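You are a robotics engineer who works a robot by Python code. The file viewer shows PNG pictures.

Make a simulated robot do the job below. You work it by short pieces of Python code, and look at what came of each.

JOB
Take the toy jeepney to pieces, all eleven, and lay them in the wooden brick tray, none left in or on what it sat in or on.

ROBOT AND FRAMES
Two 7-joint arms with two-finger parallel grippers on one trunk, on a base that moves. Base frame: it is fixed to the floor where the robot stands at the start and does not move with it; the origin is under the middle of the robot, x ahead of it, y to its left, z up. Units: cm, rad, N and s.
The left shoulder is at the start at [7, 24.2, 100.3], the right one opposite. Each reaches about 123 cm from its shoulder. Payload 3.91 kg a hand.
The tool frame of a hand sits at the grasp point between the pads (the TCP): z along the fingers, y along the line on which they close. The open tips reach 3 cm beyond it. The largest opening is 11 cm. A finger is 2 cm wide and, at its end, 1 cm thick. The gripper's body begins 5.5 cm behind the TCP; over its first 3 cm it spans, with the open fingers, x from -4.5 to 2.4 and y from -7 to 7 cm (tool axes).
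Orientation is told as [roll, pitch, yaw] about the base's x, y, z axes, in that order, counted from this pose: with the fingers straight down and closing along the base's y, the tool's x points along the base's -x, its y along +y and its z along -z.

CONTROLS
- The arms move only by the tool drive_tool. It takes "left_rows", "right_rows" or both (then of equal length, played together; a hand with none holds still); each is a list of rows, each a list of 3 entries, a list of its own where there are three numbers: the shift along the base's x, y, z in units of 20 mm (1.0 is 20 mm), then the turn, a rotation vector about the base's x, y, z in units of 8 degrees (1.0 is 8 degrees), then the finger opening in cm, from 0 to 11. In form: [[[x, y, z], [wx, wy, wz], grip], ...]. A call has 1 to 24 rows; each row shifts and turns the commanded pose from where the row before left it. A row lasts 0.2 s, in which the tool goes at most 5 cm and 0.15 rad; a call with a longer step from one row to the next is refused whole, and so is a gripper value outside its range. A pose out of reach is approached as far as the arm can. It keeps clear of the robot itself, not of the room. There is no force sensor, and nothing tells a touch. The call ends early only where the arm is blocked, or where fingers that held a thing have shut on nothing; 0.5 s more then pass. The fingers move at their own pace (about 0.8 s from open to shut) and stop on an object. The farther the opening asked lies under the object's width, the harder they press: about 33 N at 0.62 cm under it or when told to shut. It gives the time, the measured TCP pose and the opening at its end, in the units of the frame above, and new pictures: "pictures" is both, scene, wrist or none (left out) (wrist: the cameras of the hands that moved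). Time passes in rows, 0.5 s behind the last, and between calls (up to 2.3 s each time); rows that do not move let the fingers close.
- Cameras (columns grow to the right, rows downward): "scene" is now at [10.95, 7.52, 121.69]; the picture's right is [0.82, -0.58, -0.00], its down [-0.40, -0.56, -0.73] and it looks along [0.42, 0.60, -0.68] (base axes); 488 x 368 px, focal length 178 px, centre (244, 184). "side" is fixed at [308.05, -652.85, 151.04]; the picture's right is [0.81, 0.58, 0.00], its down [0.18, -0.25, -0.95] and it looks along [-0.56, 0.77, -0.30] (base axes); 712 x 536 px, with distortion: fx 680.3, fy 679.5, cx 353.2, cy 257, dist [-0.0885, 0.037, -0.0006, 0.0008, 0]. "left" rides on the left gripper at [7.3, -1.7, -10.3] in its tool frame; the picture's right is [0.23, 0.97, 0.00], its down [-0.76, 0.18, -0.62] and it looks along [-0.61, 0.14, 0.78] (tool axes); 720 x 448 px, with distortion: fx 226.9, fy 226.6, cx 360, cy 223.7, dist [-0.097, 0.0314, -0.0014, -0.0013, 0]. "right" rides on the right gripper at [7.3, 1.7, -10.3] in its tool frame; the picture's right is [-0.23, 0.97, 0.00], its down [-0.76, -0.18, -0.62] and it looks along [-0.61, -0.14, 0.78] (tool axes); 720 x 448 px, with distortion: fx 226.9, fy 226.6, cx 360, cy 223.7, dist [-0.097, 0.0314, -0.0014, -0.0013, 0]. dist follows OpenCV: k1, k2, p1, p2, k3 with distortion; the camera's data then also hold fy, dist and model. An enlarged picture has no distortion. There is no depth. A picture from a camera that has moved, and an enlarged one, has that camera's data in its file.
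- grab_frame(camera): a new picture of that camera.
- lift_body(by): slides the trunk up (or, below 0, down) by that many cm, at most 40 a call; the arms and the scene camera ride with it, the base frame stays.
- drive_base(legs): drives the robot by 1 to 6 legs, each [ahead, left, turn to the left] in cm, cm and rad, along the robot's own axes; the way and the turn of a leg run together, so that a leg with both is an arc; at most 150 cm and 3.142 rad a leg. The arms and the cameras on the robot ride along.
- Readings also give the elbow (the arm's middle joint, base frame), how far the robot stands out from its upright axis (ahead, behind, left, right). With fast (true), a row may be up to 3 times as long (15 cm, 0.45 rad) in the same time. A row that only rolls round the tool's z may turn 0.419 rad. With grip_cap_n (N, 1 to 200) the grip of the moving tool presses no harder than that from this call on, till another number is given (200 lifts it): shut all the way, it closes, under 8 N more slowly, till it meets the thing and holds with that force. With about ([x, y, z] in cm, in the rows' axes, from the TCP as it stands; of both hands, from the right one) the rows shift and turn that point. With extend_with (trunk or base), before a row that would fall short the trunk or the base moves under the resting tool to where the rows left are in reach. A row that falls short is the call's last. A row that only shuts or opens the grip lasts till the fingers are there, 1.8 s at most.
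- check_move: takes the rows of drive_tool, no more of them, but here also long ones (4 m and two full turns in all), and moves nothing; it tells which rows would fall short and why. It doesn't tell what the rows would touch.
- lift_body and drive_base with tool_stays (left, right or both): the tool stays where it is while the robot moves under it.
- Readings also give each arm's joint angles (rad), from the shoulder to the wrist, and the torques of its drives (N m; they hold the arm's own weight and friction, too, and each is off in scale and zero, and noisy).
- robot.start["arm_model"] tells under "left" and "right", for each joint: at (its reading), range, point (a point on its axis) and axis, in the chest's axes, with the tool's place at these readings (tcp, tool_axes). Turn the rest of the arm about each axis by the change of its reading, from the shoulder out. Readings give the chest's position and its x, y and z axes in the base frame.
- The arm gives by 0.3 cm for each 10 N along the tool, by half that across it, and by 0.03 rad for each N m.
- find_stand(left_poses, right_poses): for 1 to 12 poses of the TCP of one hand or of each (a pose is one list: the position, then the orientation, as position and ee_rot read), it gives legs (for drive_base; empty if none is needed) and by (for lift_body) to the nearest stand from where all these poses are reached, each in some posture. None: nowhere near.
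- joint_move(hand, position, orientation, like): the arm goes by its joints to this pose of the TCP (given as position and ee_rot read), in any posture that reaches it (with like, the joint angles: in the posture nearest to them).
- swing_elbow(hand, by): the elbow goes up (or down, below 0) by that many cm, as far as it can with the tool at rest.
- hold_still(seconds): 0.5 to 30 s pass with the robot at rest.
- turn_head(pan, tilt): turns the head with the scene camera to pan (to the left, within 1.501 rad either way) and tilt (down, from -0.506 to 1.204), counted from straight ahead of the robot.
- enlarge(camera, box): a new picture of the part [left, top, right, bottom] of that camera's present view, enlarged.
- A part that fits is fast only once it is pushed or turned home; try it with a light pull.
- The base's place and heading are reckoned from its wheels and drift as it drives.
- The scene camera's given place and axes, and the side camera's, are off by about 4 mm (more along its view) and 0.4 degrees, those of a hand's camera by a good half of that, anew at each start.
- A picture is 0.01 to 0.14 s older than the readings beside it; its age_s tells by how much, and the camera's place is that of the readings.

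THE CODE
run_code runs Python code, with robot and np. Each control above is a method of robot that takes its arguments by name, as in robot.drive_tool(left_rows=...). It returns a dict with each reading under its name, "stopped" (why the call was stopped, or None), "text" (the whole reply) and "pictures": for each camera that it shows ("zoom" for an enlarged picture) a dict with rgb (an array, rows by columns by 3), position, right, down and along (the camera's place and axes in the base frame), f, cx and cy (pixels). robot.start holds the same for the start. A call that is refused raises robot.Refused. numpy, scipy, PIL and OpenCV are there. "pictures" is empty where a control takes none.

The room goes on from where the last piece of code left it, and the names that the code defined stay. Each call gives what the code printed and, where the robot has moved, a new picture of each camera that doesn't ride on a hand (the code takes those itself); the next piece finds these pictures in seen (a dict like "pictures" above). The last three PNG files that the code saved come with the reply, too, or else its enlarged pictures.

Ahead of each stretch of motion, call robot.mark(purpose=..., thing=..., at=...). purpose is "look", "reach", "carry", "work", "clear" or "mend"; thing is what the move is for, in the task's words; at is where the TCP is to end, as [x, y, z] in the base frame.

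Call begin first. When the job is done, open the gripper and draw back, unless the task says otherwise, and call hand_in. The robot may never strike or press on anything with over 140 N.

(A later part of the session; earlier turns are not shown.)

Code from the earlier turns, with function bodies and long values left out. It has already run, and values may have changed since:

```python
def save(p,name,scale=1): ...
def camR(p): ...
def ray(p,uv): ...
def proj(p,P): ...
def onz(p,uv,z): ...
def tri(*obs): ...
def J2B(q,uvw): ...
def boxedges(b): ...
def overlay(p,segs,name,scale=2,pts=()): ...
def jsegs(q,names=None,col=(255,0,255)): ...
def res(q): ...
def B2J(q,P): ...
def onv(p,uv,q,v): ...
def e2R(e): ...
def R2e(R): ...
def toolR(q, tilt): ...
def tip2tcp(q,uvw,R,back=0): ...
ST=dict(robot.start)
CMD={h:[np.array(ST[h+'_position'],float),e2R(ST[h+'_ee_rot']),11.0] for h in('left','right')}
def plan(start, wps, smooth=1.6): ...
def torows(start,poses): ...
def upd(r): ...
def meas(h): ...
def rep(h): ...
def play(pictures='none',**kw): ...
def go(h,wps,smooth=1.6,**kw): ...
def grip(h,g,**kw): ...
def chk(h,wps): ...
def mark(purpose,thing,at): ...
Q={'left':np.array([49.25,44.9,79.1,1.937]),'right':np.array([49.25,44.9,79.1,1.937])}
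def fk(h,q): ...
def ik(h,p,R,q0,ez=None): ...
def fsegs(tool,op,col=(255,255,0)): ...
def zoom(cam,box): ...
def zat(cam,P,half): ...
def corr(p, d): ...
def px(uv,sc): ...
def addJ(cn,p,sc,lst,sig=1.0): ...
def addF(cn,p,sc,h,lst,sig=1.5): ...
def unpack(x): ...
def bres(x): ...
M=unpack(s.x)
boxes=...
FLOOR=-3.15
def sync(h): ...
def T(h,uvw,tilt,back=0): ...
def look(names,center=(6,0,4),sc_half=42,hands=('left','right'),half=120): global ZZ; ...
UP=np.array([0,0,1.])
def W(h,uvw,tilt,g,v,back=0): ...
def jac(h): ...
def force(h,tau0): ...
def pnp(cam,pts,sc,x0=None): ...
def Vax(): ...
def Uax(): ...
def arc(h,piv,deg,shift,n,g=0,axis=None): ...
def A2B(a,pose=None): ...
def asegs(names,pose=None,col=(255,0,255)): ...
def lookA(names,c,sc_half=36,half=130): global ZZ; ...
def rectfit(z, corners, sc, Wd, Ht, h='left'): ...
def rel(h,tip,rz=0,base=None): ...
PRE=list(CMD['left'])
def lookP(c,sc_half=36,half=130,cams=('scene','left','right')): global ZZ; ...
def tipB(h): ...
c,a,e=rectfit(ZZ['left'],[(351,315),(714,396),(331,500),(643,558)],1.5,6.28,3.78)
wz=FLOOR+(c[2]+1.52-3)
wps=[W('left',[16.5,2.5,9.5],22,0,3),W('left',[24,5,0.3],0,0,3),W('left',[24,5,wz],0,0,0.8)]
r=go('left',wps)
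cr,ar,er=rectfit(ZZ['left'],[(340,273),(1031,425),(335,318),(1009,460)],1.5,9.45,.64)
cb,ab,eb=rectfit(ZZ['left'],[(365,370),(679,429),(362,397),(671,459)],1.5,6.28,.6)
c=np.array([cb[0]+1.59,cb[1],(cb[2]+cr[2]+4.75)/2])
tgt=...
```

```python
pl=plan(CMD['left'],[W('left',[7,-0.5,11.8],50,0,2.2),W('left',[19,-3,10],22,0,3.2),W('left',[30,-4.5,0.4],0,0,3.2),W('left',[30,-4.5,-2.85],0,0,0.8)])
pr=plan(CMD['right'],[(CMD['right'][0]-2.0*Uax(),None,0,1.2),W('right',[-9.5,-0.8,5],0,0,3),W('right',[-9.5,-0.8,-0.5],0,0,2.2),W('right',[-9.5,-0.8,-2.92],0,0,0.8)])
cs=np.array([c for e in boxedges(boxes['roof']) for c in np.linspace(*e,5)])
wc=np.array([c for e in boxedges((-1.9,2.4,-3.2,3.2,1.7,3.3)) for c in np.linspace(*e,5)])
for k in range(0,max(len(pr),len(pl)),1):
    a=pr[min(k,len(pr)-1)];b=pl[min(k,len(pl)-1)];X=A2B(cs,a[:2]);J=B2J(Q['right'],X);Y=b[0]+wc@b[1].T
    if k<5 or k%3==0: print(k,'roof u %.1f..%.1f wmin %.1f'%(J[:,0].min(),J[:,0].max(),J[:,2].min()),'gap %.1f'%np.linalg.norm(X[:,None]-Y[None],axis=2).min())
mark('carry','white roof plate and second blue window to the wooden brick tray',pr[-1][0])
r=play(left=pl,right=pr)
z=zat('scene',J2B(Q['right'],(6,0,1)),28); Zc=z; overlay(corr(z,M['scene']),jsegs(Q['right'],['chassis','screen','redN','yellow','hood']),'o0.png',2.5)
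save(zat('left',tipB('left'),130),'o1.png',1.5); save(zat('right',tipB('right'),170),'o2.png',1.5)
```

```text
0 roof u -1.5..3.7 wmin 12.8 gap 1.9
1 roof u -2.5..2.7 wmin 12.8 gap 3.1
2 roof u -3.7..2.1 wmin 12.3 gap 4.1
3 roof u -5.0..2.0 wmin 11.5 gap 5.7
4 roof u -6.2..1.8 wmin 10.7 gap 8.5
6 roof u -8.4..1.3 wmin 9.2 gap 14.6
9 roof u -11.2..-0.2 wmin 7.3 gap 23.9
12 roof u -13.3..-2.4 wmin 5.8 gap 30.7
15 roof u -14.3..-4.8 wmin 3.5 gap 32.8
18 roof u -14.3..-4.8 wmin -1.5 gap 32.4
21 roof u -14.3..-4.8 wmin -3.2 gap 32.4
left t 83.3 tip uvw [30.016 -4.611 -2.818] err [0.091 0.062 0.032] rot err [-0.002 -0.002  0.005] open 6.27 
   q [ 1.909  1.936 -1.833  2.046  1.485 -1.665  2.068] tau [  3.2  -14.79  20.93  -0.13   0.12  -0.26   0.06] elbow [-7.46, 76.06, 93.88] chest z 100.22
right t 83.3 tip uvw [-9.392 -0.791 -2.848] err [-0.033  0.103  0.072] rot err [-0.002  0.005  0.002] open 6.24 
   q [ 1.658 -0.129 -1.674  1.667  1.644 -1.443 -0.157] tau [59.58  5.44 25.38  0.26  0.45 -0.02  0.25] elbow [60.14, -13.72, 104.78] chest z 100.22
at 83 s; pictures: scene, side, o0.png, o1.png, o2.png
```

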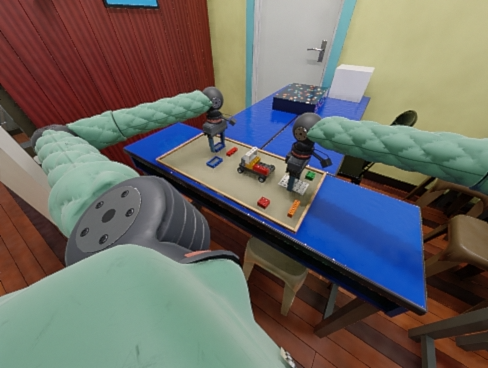

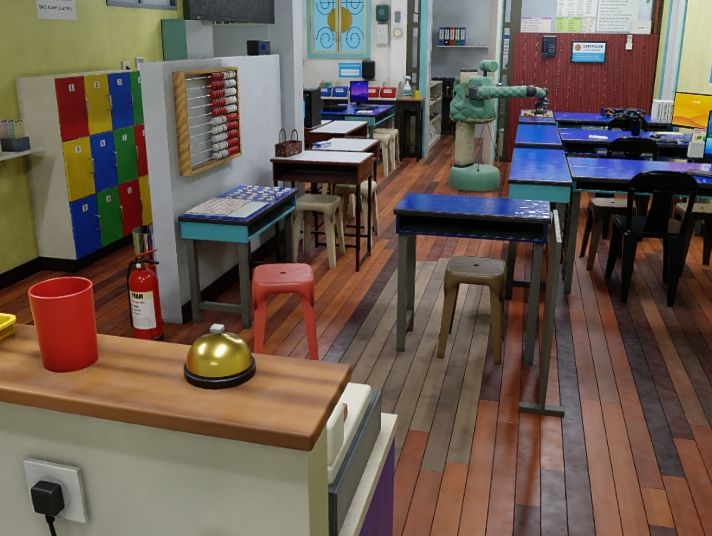

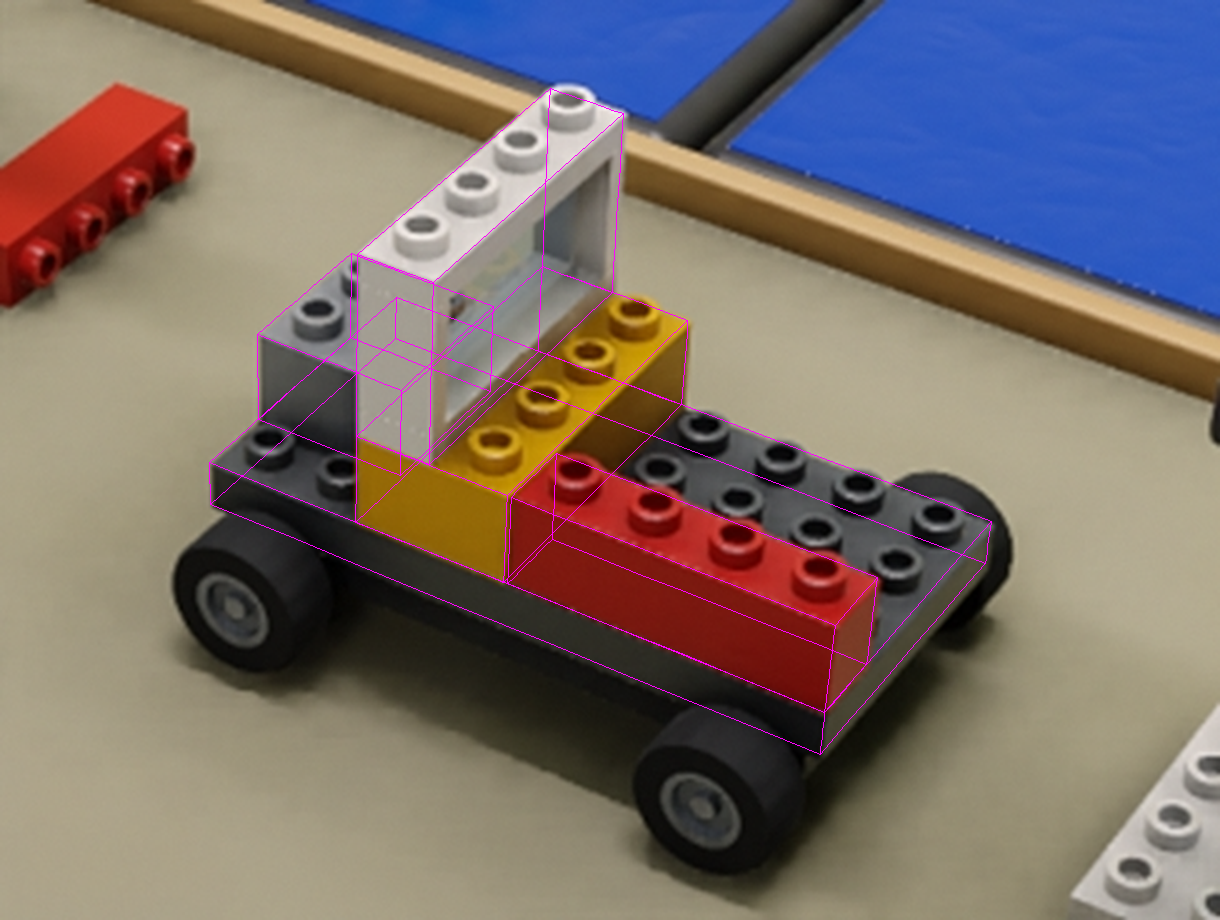

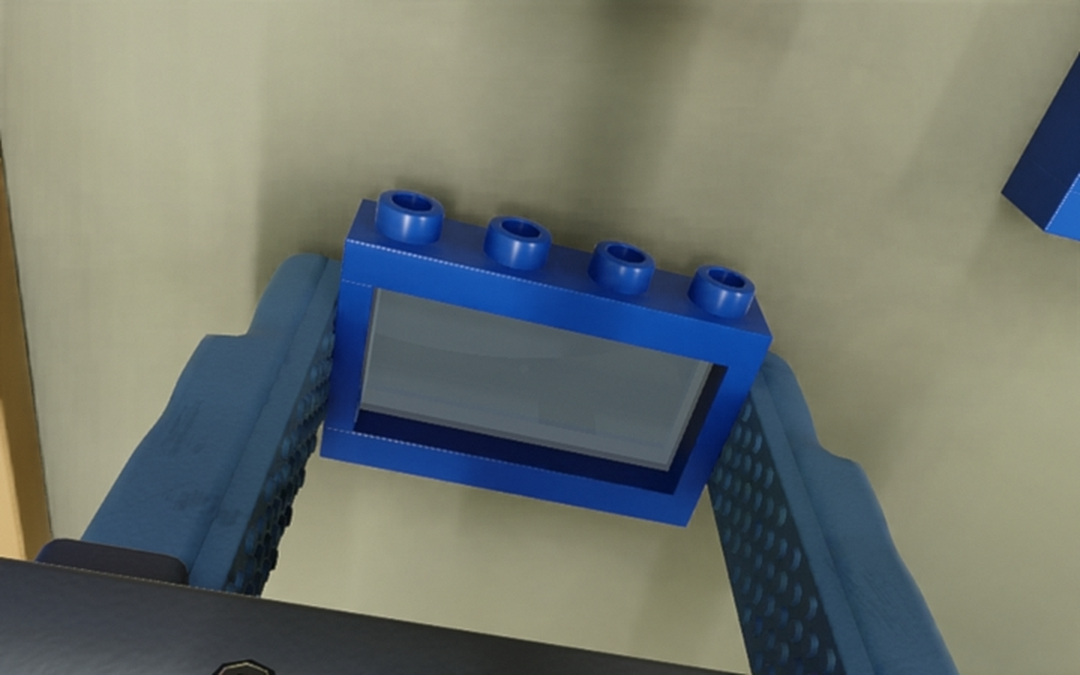

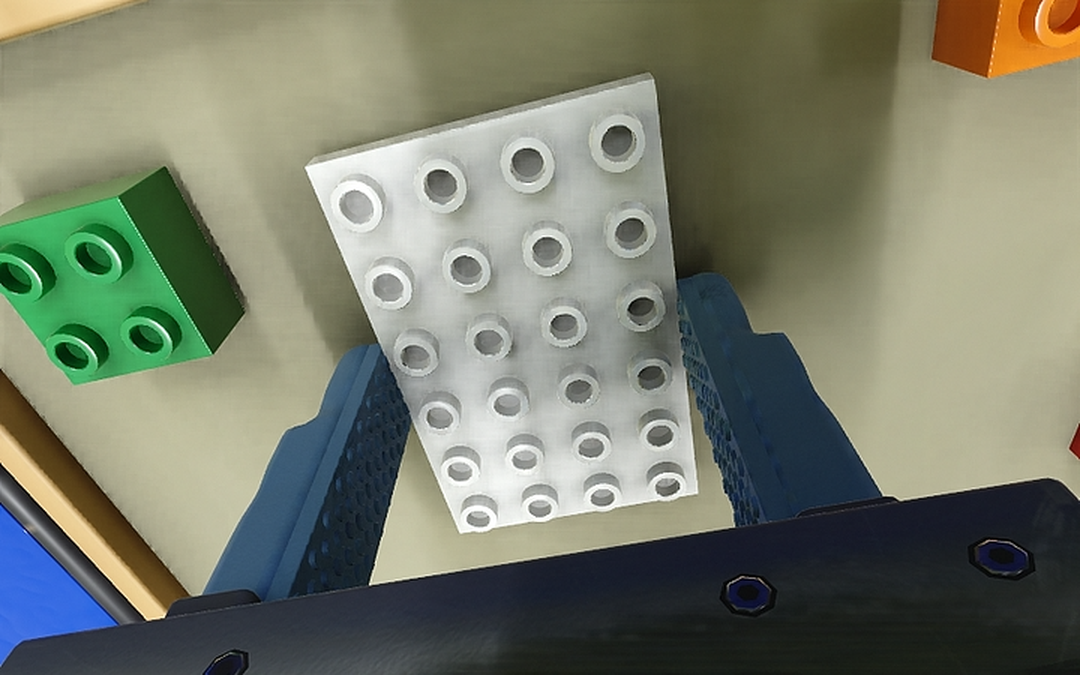

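```python
mark('clear','white roof plate and blue window',CMD['right'][0]+3*UP)
play(left=[[*CMD['left'][:2],8.0]],right=[[*CMD['right'][:2],7.8]])
pl=plan(CMD['left'],[W('left',[30,-4.5,0.5],0,8,2),W('left',[7.35,0,-0.5],50,8,3.2,back=7.5),W('left',[7.35,0,-0.5],50,8,1.4)])
pr=plan(CMD['right'],[W('right',[-9.5,-0.8,0],0,7.8,1.3),W('right',[-3,1.2,4.2],0,3.2,1.8),W('right',[3.17,2.38,4.0],0,3.2,1.6),W('right',[3.17,2.38,0.65],0,3.2,0.8)])
mark('reach','near red brick on the chassis; left hand steadies the chassis',pr[-1][0])
r=play(left=pl,right=pr)
look(['redN','yellow'],center=(5,1,1),sc_half=32,half=130)
```

```text
left t 84.1 tip uvw [30.007 -4.625 -2.798] err [0.121 0.042 0.052] rot err [0.003 0.002 0.007] open 7.98 
   q [ 1.906  1.932 -1.833  2.044  1.484 -1.672  2.072] tau [  4.58 -14.56  20.37  -1.29   0.06  -0.35   0.  ] elbow [-7.58, 76.08, 94.41] chest z 100.22
right t 84.1 tip uvw [-9.405 -0.797 -2.898] err [-0.023  0.093  0.022] rot err [-0.002  0.005  0.002] open 7.78 
   q [ 1.656 -0.129 -1.676  1.665  1.644 -1.443 -0.157] tau [61.72  5.14 25.52  1.31  0.58  0.11  0.12] elbow [60.26, -13.58, 104.59] chest z 100.22
left t 87.8 tip uvw [ 7.249 -0.031 -0.477] err [ 0.07  -0.09   0.034] rot err [0.004 0.003 0.   ] open 7.98 
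   q [ 2.091  1.998 -2.073  2.196  2.121 -1.19   2.07 ] tau [  2.89 -19.52  17.96  -0.73   0.74  -0.22  -0.04] elbow [-8.87, 74.66, 88.83] chest z 100.17
right t 87.8 tip uvw [3.251 2.477 0.662] err [-0.113  0.03   0.012] rot err [ 0.003  0.002 -0.   ] open 3.24 
   q [ 1.698 -0.344 -1.625  1.531  1.689 -1.471 -0.077] tau [54.89  8.12 25.08 -1.69  0.32 -0.19 -0.11] elbow [56.37, -2.53, 106.47] chest z 100.17
at 88 s; pictures: scene, side, o0.png, o1.png, o2.png
```

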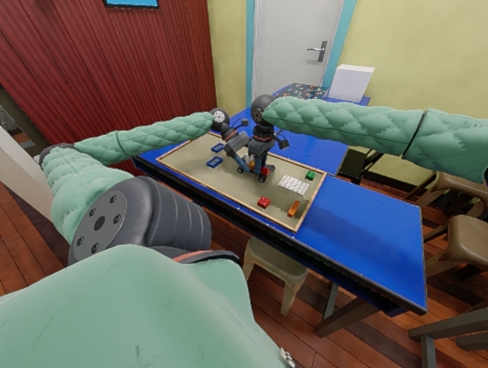

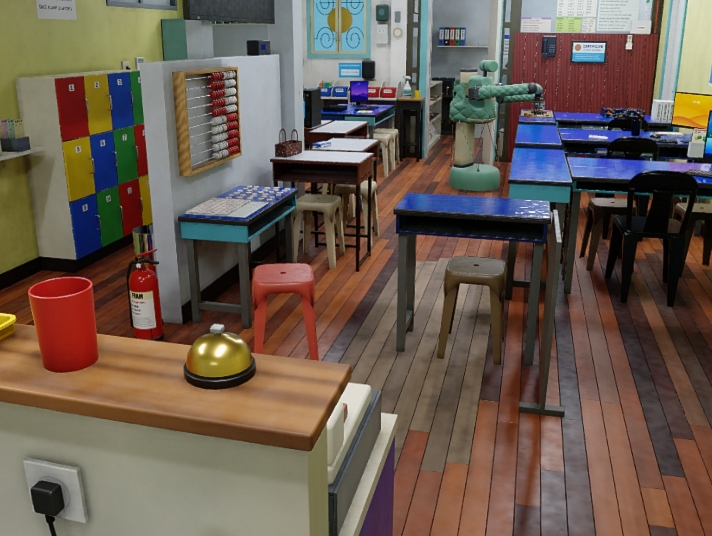

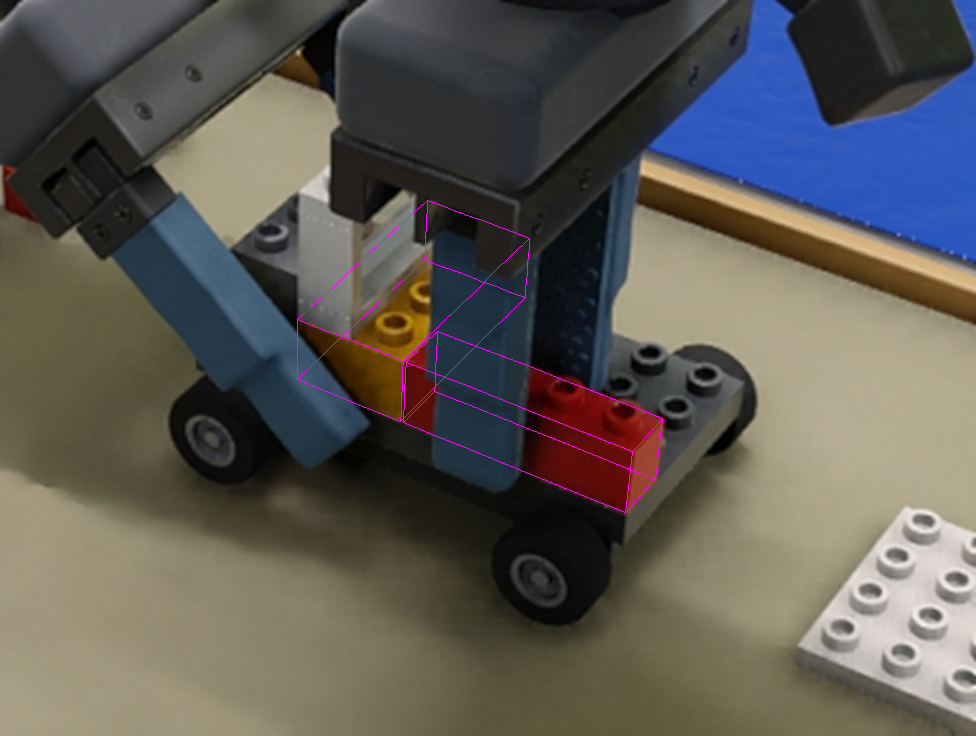

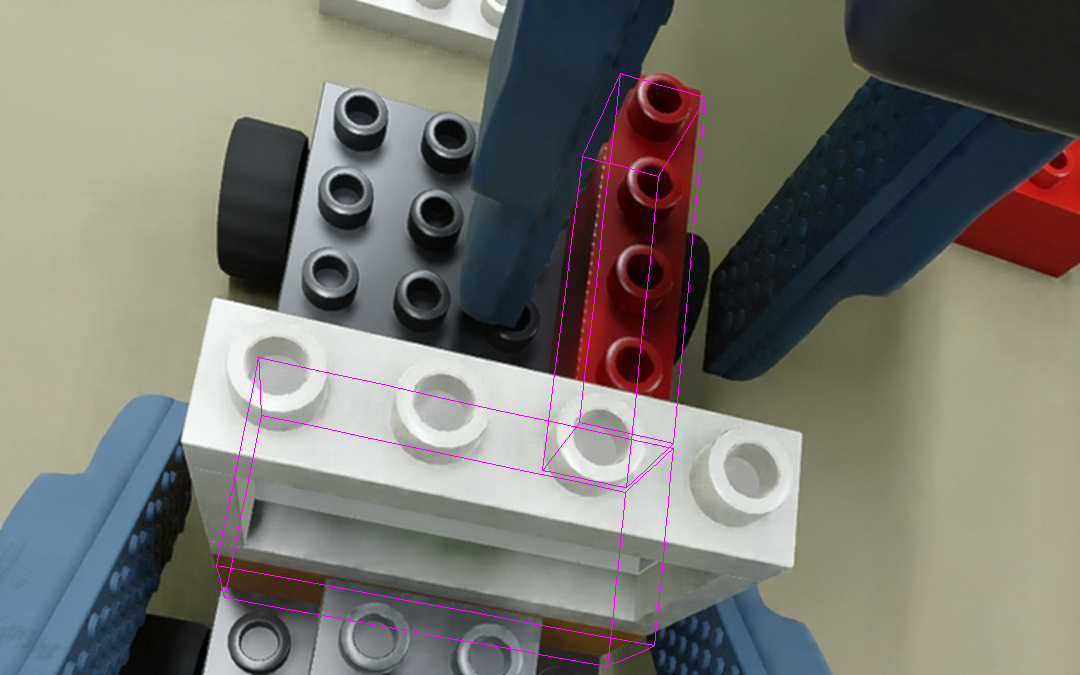

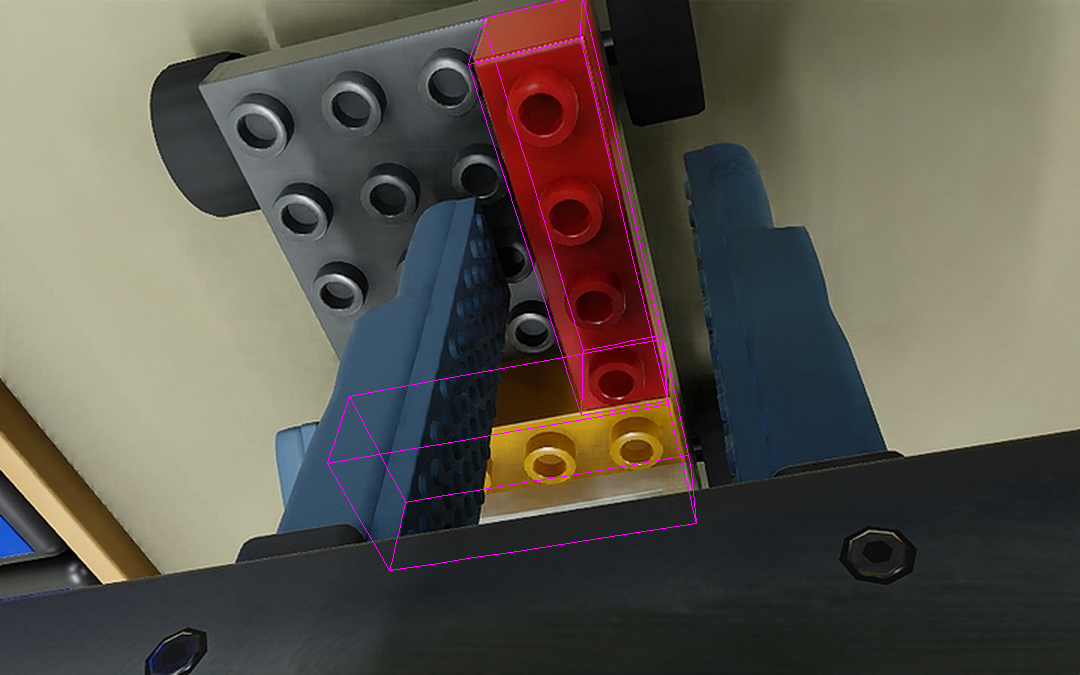

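```python
play(left=[[*CMD['left'][:2],0]],right=[[*CMD['right'][:2],0]],grip_cap_n=32)
TL0=np.array(ST['left_joint torques'])
if 6.1<ST['left_opening']<6.5 and 1.2<ST['right_opening']<1.8:
    mark('work','near red brick: pull it off the chassis',CMD['right'][0]+1.5*UP)
    go('right',[(CMD['right'][0]+1.5*UP,None,0,0.35)],smooth=1); rep('left'); print(force('left',TL0))
look(['chassis','yellow'],center=(5,1,1),sc_half=32,half=130)
```

```text
left t 88.8 tip uvw [ 7.242  0.015 -0.467] err [ 0.04  -0.11   0.044] rot err [ 0.003  0.004 -0.003] open 6.34 
   q [ 2.091  1.997 -2.075  2.194  2.122 -1.19   2.066] tau [  5.25 -20.83  18.77   0.91   0.82   0.3    0.14] elbow [-9.01, 74.78, 89.07] chest z 100.17
right t 88.8 tip uvw [3.206 2.267 0.642] err [ 0.097  0.07  -0.008] rot err [ 0.002  0.002 -0.002] open 1.45 
   q [ 1.698 -0.344 -1.625  1.529  1.691 -1.473 -0.077] tau [53.93  2.36 25.32  0.03  0.84 -0.23  0.03] elbow [56.37, -2.53, 106.47] chest z 100.17
right t 90.3 tip uvw [3.394 2.491 2.132] err [-0.173  0.17  -0.018] rot err [-0.001  0.004  0.001] open 1.45 
   q [ 1.709 -0.342 -1.606  1.529  1.702 -1.489 -0.08 ] tau [53.36  6.15 27.04 -2.66  0.47 -0.12 -0.1 ] elbow [56.22, -2.33, 107.13] chest z 100.17
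left t 90.3 tip uvw [ 7.244 -0.012 -0.457] err [ 0.06  -0.1    0.054] rot err [ 0.003  0.004 -0.001] open 6.34 
   q [ 2.089  1.997 -2.075  2.194  2.121 -1.19   2.068] tau [  2.47 -20.27  19.1    0.51   1.     0.07   0.04] elbow [-9.21, 74.8, 89.24] chest z 100.17
(array([ 1.593,  1.189, -0.677]), array([-0.006,  0.238, -0.084]))
at 90 s; pictures: scene, side, o0.png, o1.png, o2.png
```

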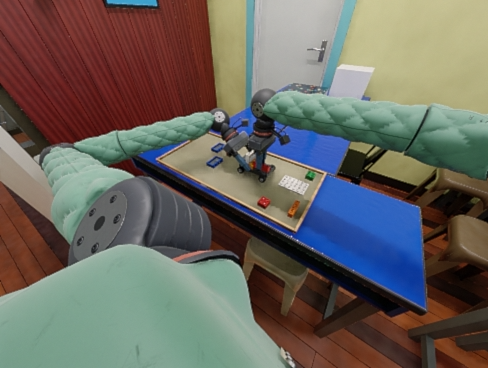

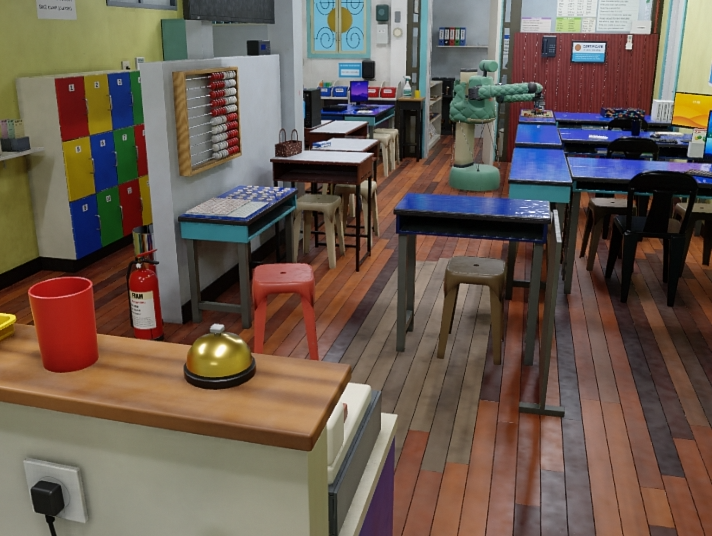

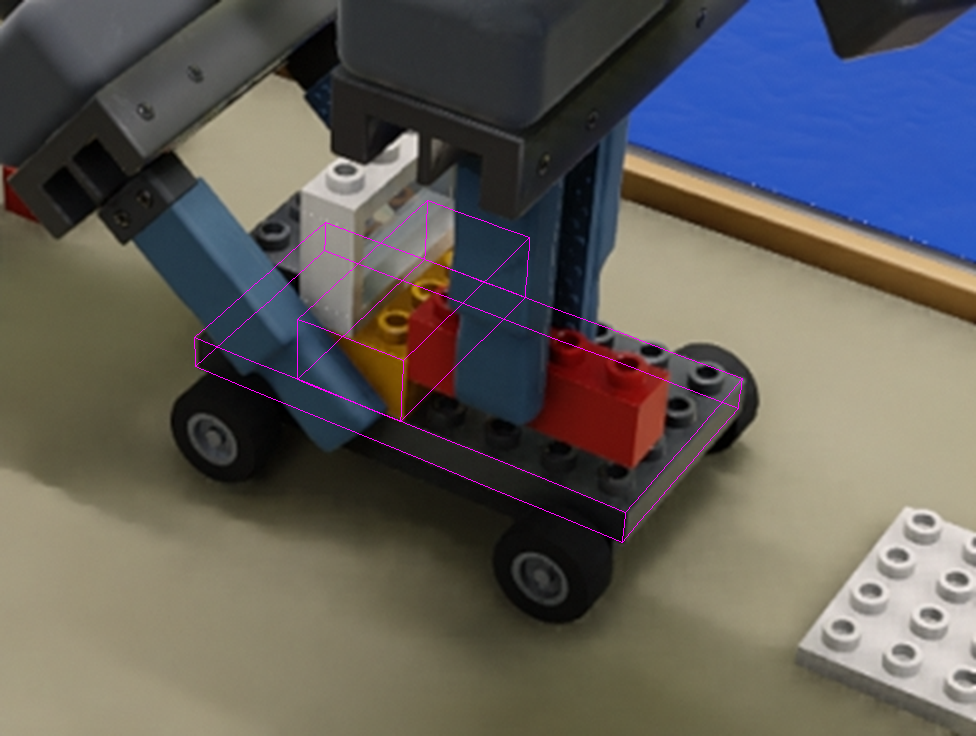

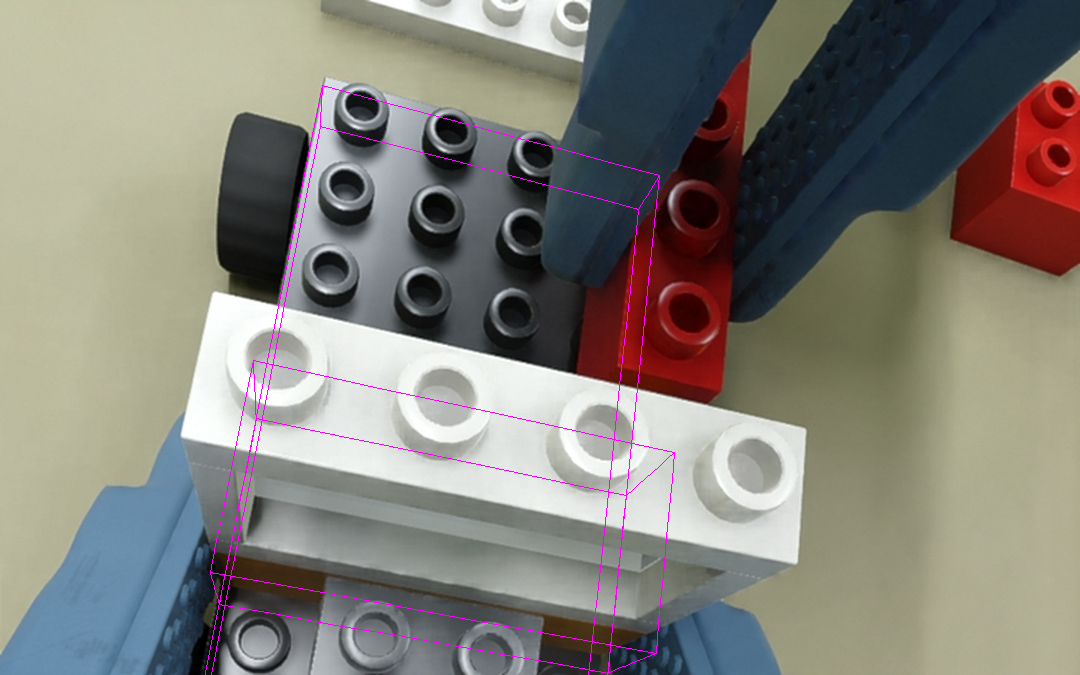

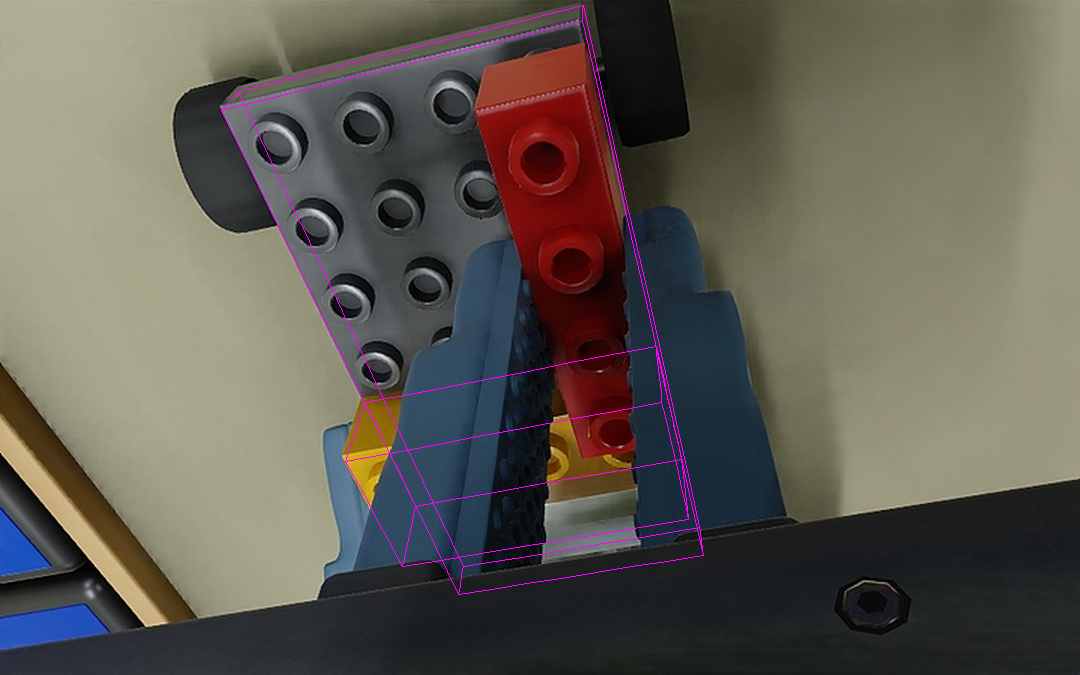

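```python
wps=[W('right',[2.5,7,2.5],0,0,1.8),W('right',[2.5,11,0.3],0,0,2),W('right',[2.5,11,-2.5],0,0,0.8)]
mark('carry','red brick to the wooden brick tray',wps[-1][0])
r=go('right',wps)
if not r['stopped'] and ST['right_opening']>1.2 and np.linalg.norm(meas('right')[0]-CMD['right'][0])<0.4:
    mark('clear','red brick',CMD['right'][0]+3*UP)
    play(left=[[*CMD['left'][:2],8.0]],right=[[*CMD['right'][:2],3.2]])
    pr=plan(CMD['right'],[W('right',[2.5,11,0.8],0,3.2,1.3),W('right',[2.5,6.5,3.6],-16,8,2.5),W('right',[7.1,0,-0.5],-42,8,2.5,back=5.8),W('right',[7.1,0,-0.5],-42,8,1.3)])
    pl=plan(CMD['left'],[W('left',[8.4,0,3.05],35,8,0.8)],smooth=2)
    mark('reach','white windscreen; right hand steadies the chassis',pl[-1][0])
    r=play(left=pl,right=pr)
look(['chassis'],center=(7,0,3),sc_half=42,half=130)
```

```text
right t 92.6 tip uvw [ 2.623 11.123 -2.568] err [-0.153  0.072 -0.068] rot err [-0.001  0.002  0.001] open 1.45 
   q [ 1.677 -0.326 -1.656  1.724  1.649 -1.431  0.098] tau [51.07  4.05 25.75 -0.7   0.61 -0.41 -0.11] elbow [56.69, -3.25, 104.92] chest z 100.28
left t 93.4 tip uvw [ 7.238 -0.038 -0.422] err [ 0.09  -0.09   0.084] rot err [ 0.001  0.004 -0.003] open 8.0 
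   q [ 2.089  1.995 -2.077  2.192  2.122 -1.189  2.066] tau [  3.38 -19.37  18.76   0.59   0.52  -0.19   0.27] elbow [-8.95, 74.94, 89.19] chest z 100.28
right t 93.4 tip uvw [ 2.612 11.101 -2.618] err [-0.123  0.072 -0.118] rot err [-0.001  0.004  0.001] open 3.25 
   q [ 1.677 -0.326 -1.656  1.723  1.649 -1.431  0.098] tau [49.88  5.28 25.88 -0.31  0.48 -0.06 -0.07] elbow [56.51, -3.58, 105.41] chest z 100.28
left t 96.8 tip uvw [ 8.378 -0.1    2.967] err [ 0.101  0.019 -0.085] rot err [-0.002  0.003  0.004] open 8.0 
   q [ 2.061  1.934 -1.925  2.239  1.963 -1.356  2.267] tau [  5.49 -19.7   19.13  -0.51   0.66   0.01   0.07] elbow [-6.59, 75.79, 91.47] chest z 100.27
right t 96.8 tip uvw [ 7.167  0.149 -0.631] err [-0.153  0.005 -0.137] rot err [ 0.001  0.005 -0.001] open 8.0 
   q [ 1.377 -0.157 -1.501  1.655  1.508 -0.955 -0.183] tau [57.34 -4.62 26.42  5.41  0.41  0.47 -0.01] elbow [58.65, -12.18, 90.65] chest z 100.27
at 97 s; pictures: scene, side, o0.png, o1.png, o2.png
```

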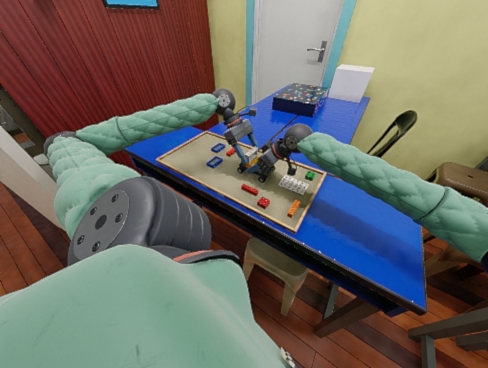

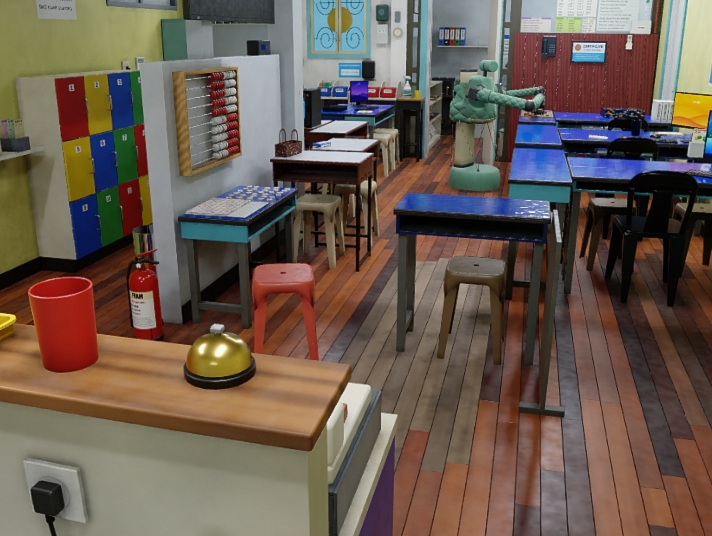

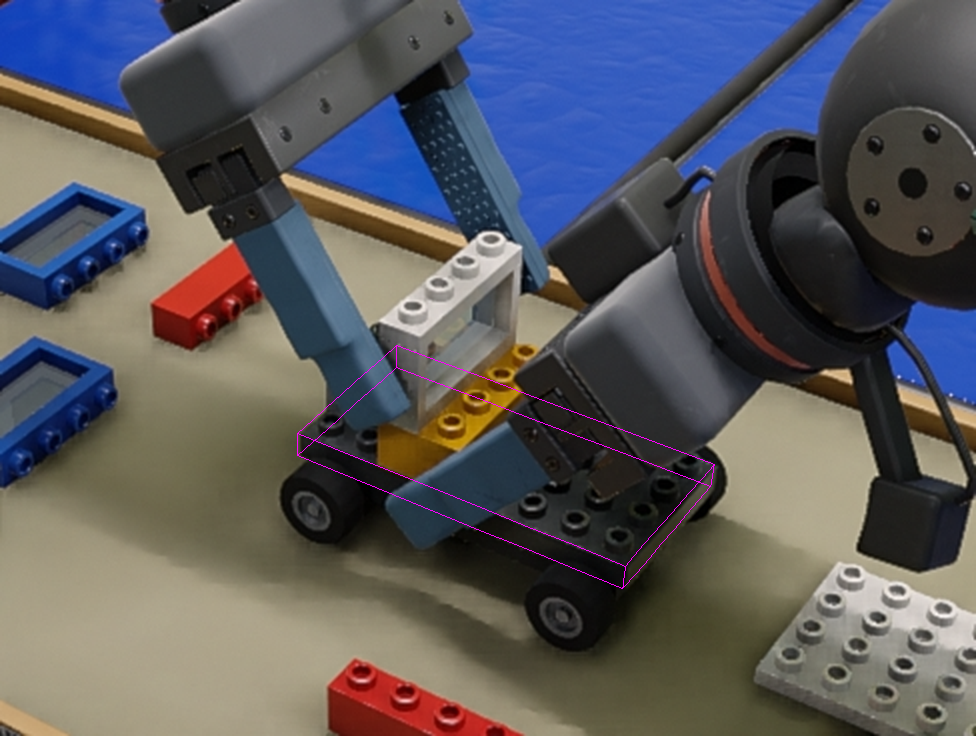

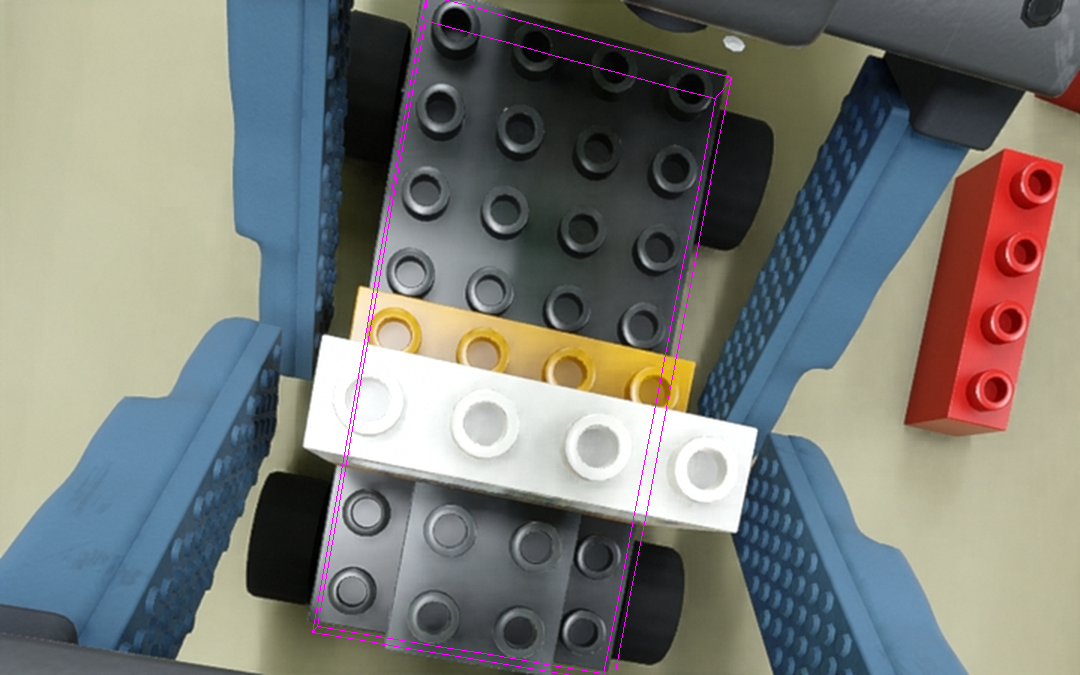

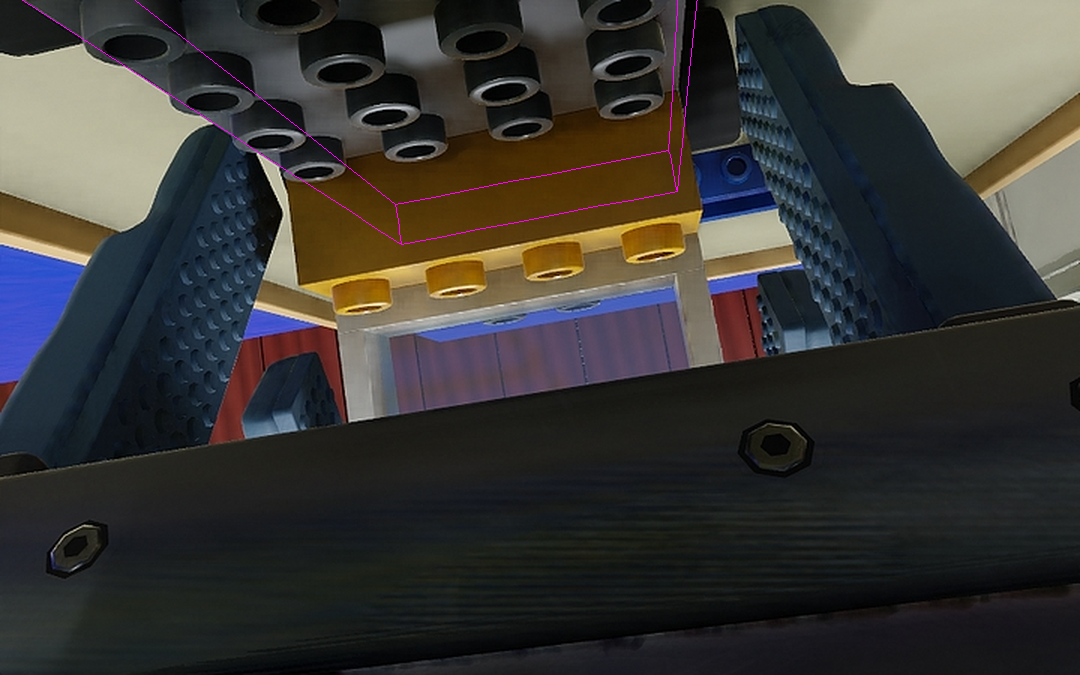

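```python
pR2=CMD['right'][0]-0.18*Vax()+0.1*UP
play(left=[[*CMD['left'][:2],0]]*2,right=[[pR2,CMD['right'][1],0]]*2)
TR0=np.array(ST['right_joint torques'])
if 6.1<ST['left_opening']<6.5 and 6.1<ST['right_opening']<6.5:
    mark('work','white windscreen: pull it off the yellow brick',CMD['left'][0]+1.6*UP)
    go('left',[(CMD['left'][0]+1.6*UP,None,0,0.35)],smooth=1); rep('right'); print(force('right',TR0))
look(['chassis'],center=(8,0,3),sc_half=32,half=130)
```

```text
left t 97.9 tip uvw [8.271 0.018 2.968] err [ 0.031 -0.121 -0.085] rot err [-0.003  0.003  0.004] open 6.29 
   q [ 2.058  1.934 -1.925  2.239  1.963 -1.354  2.267] tau [  4.23 -20.41  18.22  -1.99   0.73  -0.26   0.22] elbow [-6.7, 75.78, 91.55] chest z 100.27
right t 97.9 tip uvw [ 7.256 -0.032 -0.551] err [-0.181  0.089 -0.157] rot err [0.001 0.005 0.001] open 6.31 
   q [ 1.377 -0.157 -1.499  1.649  1.511 -0.956 -0.188] tau [55.58 -4.21 22.22  6.71  0.45 -0.08  0.28] elbow [59.1, -12.24, 90.53] chest z 100.27
left t 99.4 tip uvw [8.239 0.019 4.698] err [ 0.041 -0.151  0.045] rot err [-0.003  0.003  0.004] open 6.29 
   q [ 2.059  1.927 -1.89   2.239  1.984 -1.375  2.285] tau [  5.15 -19.9   18.64  -1.51   0.75   0.11   0.09] elbow [-5.92, 76.27, 92.15] chest z 100.26
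right t 99.4 tip uvw [ 7.207 -0.056 -0.553] err [-0.131  0.059 -0.157] rot err [-0.001  0.008  0.004] open 6.31 
   q [ 1.377 -0.157 -1.499  1.649  1.513 -0.956 -0.19 ] tau [57.03 -4.03 24.14  5.33  0.77  0.15  0.04] elbow [59.02, -12.36, 90.33] chest z 100.26
(array([-0.381, -2.262,  2.473]), array([ 0.281, -0.015,  0.442]))
at 100 s; pictures: scene, side, o0.png, o1.png, o2.png
```

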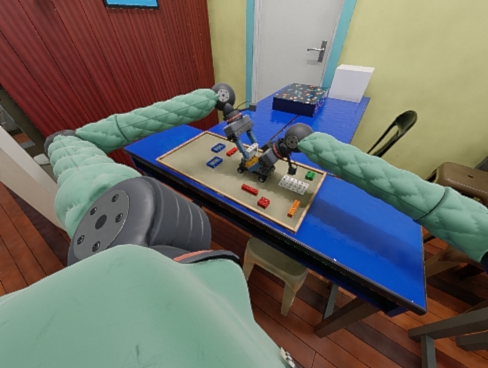

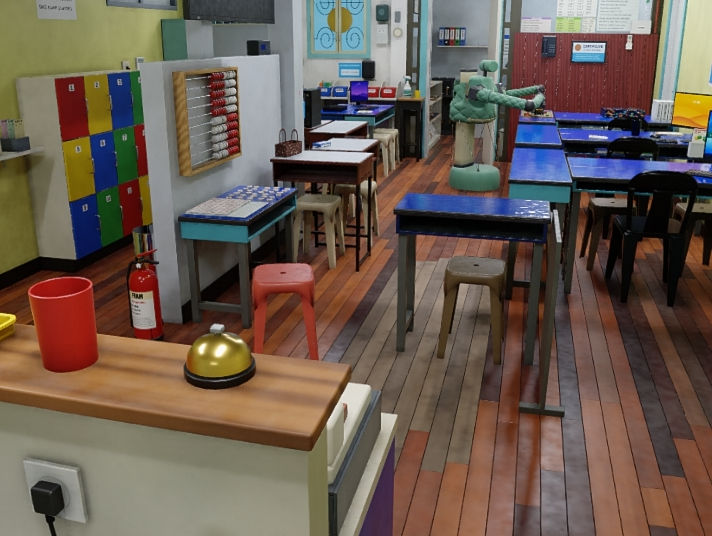

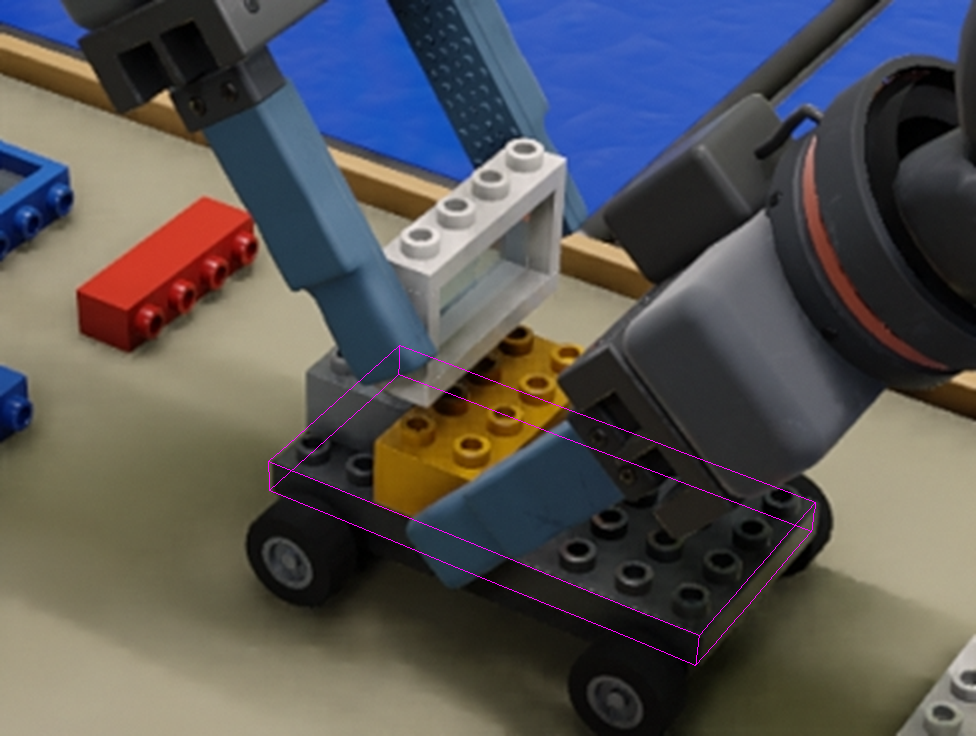

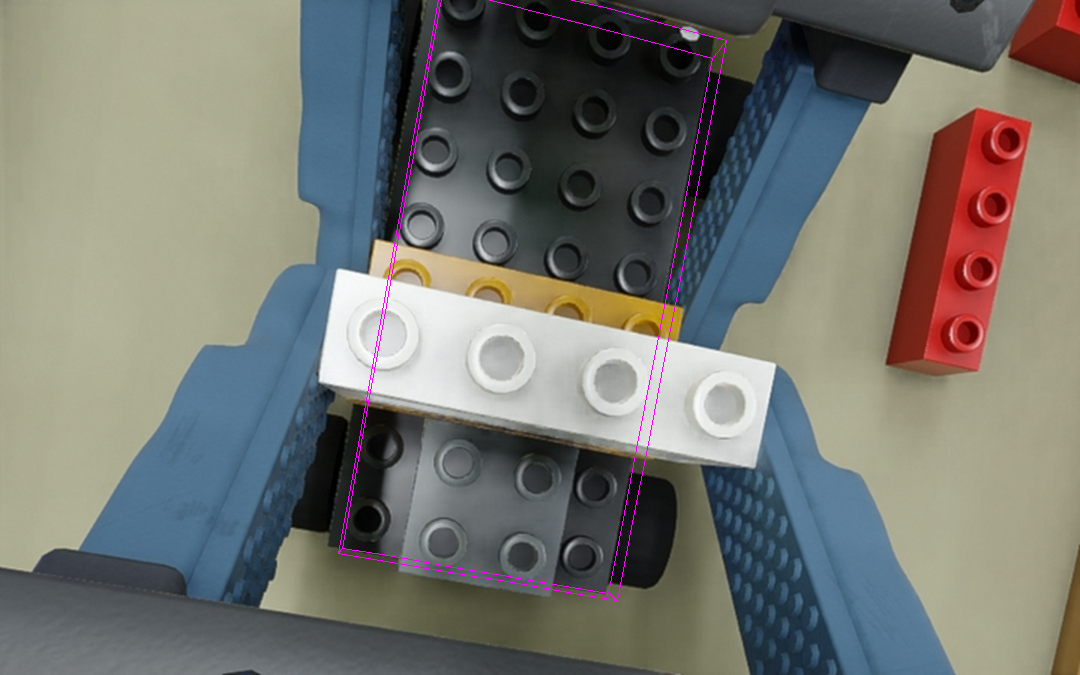

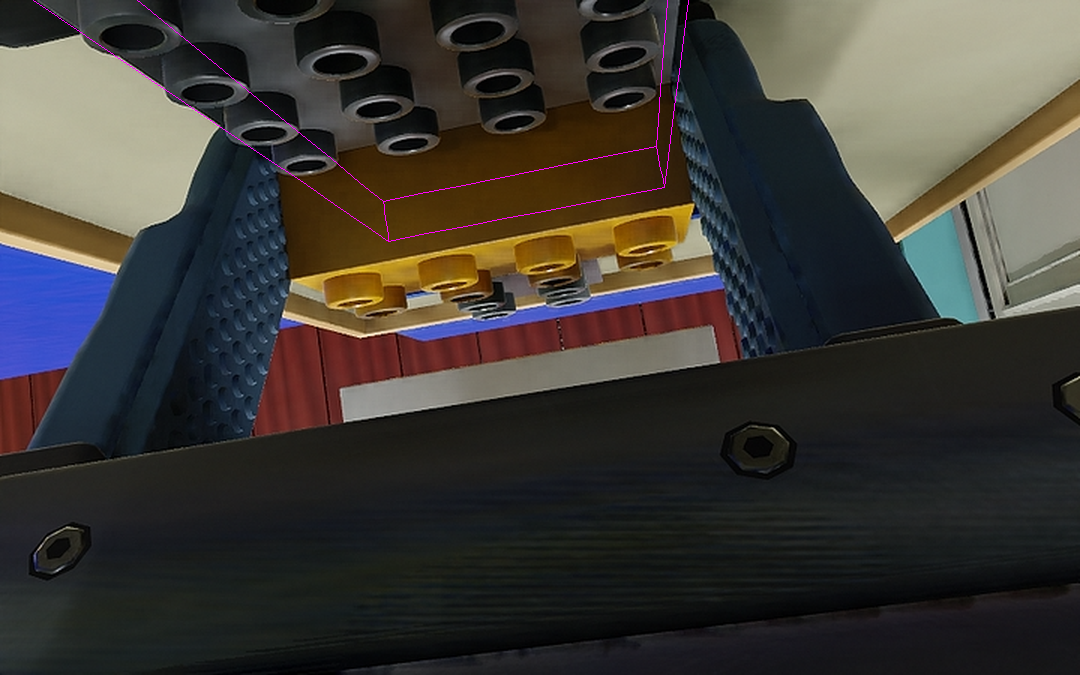

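```python
wz=FLOOR+(3.02-1.89)
wps=[W('left',[14,5.5,5.3],35,0,2.5),W('left',[17.7,10.8,0.5],35,0,2.5),W('left',[17.7,10.8,wz],35,0,0.7)]
c=robot.check_move(left_rows=torows(CMD['left'],[[w[0],w[1],0] for w in wps])); print(c['text'])
chk('left',[T('left',[10.5,10.8,-2.6],20)]); print(ik('left',*T('left',[10.5,10.8,-2.6],20),np.array(ST['left_joint angles'])))
if 'every row' in c['text']:
    mark('carry','white windscreen to the wooden brick tray',wps[-1][0])
    r=go('left',wps)
    if not r['stopped'] and ST['left_opening']>6 and np.linalg.norm(meas('left')[0]-CMD['left'][0])<0.4:
        mark('clear','white windscreen',CMD['left'][0]+4*UP)
        grip('left',8.0)
        wps=[W('left',[17.7,10.8,3.4],35,8,1.8),W('left',[15.3,7,4.8],28,8,2.5),W('left',[11.6,0,4.2],15,4.8,2.0),W('left',[11.0,-0.05,0.92],15,4.8,0.8)]
        mark('reach','grey bonnet brick on the chassis',wps[-1][0])
        go('left',wps)
look(['hood'],center=(11,0,3),sc_half=42,half=130,hands=('left',))
```

```text
every row is in reach
every row is in reach
(array([ 1.937,  2.073, -1.899,  2.45 ,  1.706, -1.46 ,  2.343]), np.float64(3.983018605743447e-05), array([-14.335,  73.418,  90.85 ]))
left t 102.5 tip uvw [17.495 10.699 -1.942] err [ 0.17  -0.148  0.075] rot err [-0.003  0.003  0.004] open 6.29 
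   q [ 2.021  2.262 -1.887  2.306  1.93  -1.506  2.058] tau [ -8.3  -16.05  17.89   0.83   0.63  -0.09   0.14] elbow [-20.99, 68.25, 85.39] chest z 100.23
left t 103.3 tip uvw [17.479 10.678 -1.908] err [ 0.2   -0.148  0.105] rot err [-0.006  0.005  0.003] open 8.0 
   q [ 2.021  2.26  -1.885  2.306  1.93  -1.506  2.058] tau [ -8.23 -15.09  17.02   0.24   0.67  -0.17   0.  ] elbow [-21.0, 68.2, 85.77] chest z 100.23
left t 106.9 tip uvw [10.935 -0.112  0.893] err [ 0.086 -0.042 -0.026] rot err [ 0.001  0.002 -0.   ] open 4.79 
   q [ 1.937  1.855 -1.833  2.279  1.724 -1.515  2.386] tau [  6.58 -13.65  18.1   -2.8    0.5   -0.27  -0.09] elbow [-3.71, 77.19, 95.62] chest z 100.31
at 107 s; pictures: scene, side, o0.png, o1.png
```

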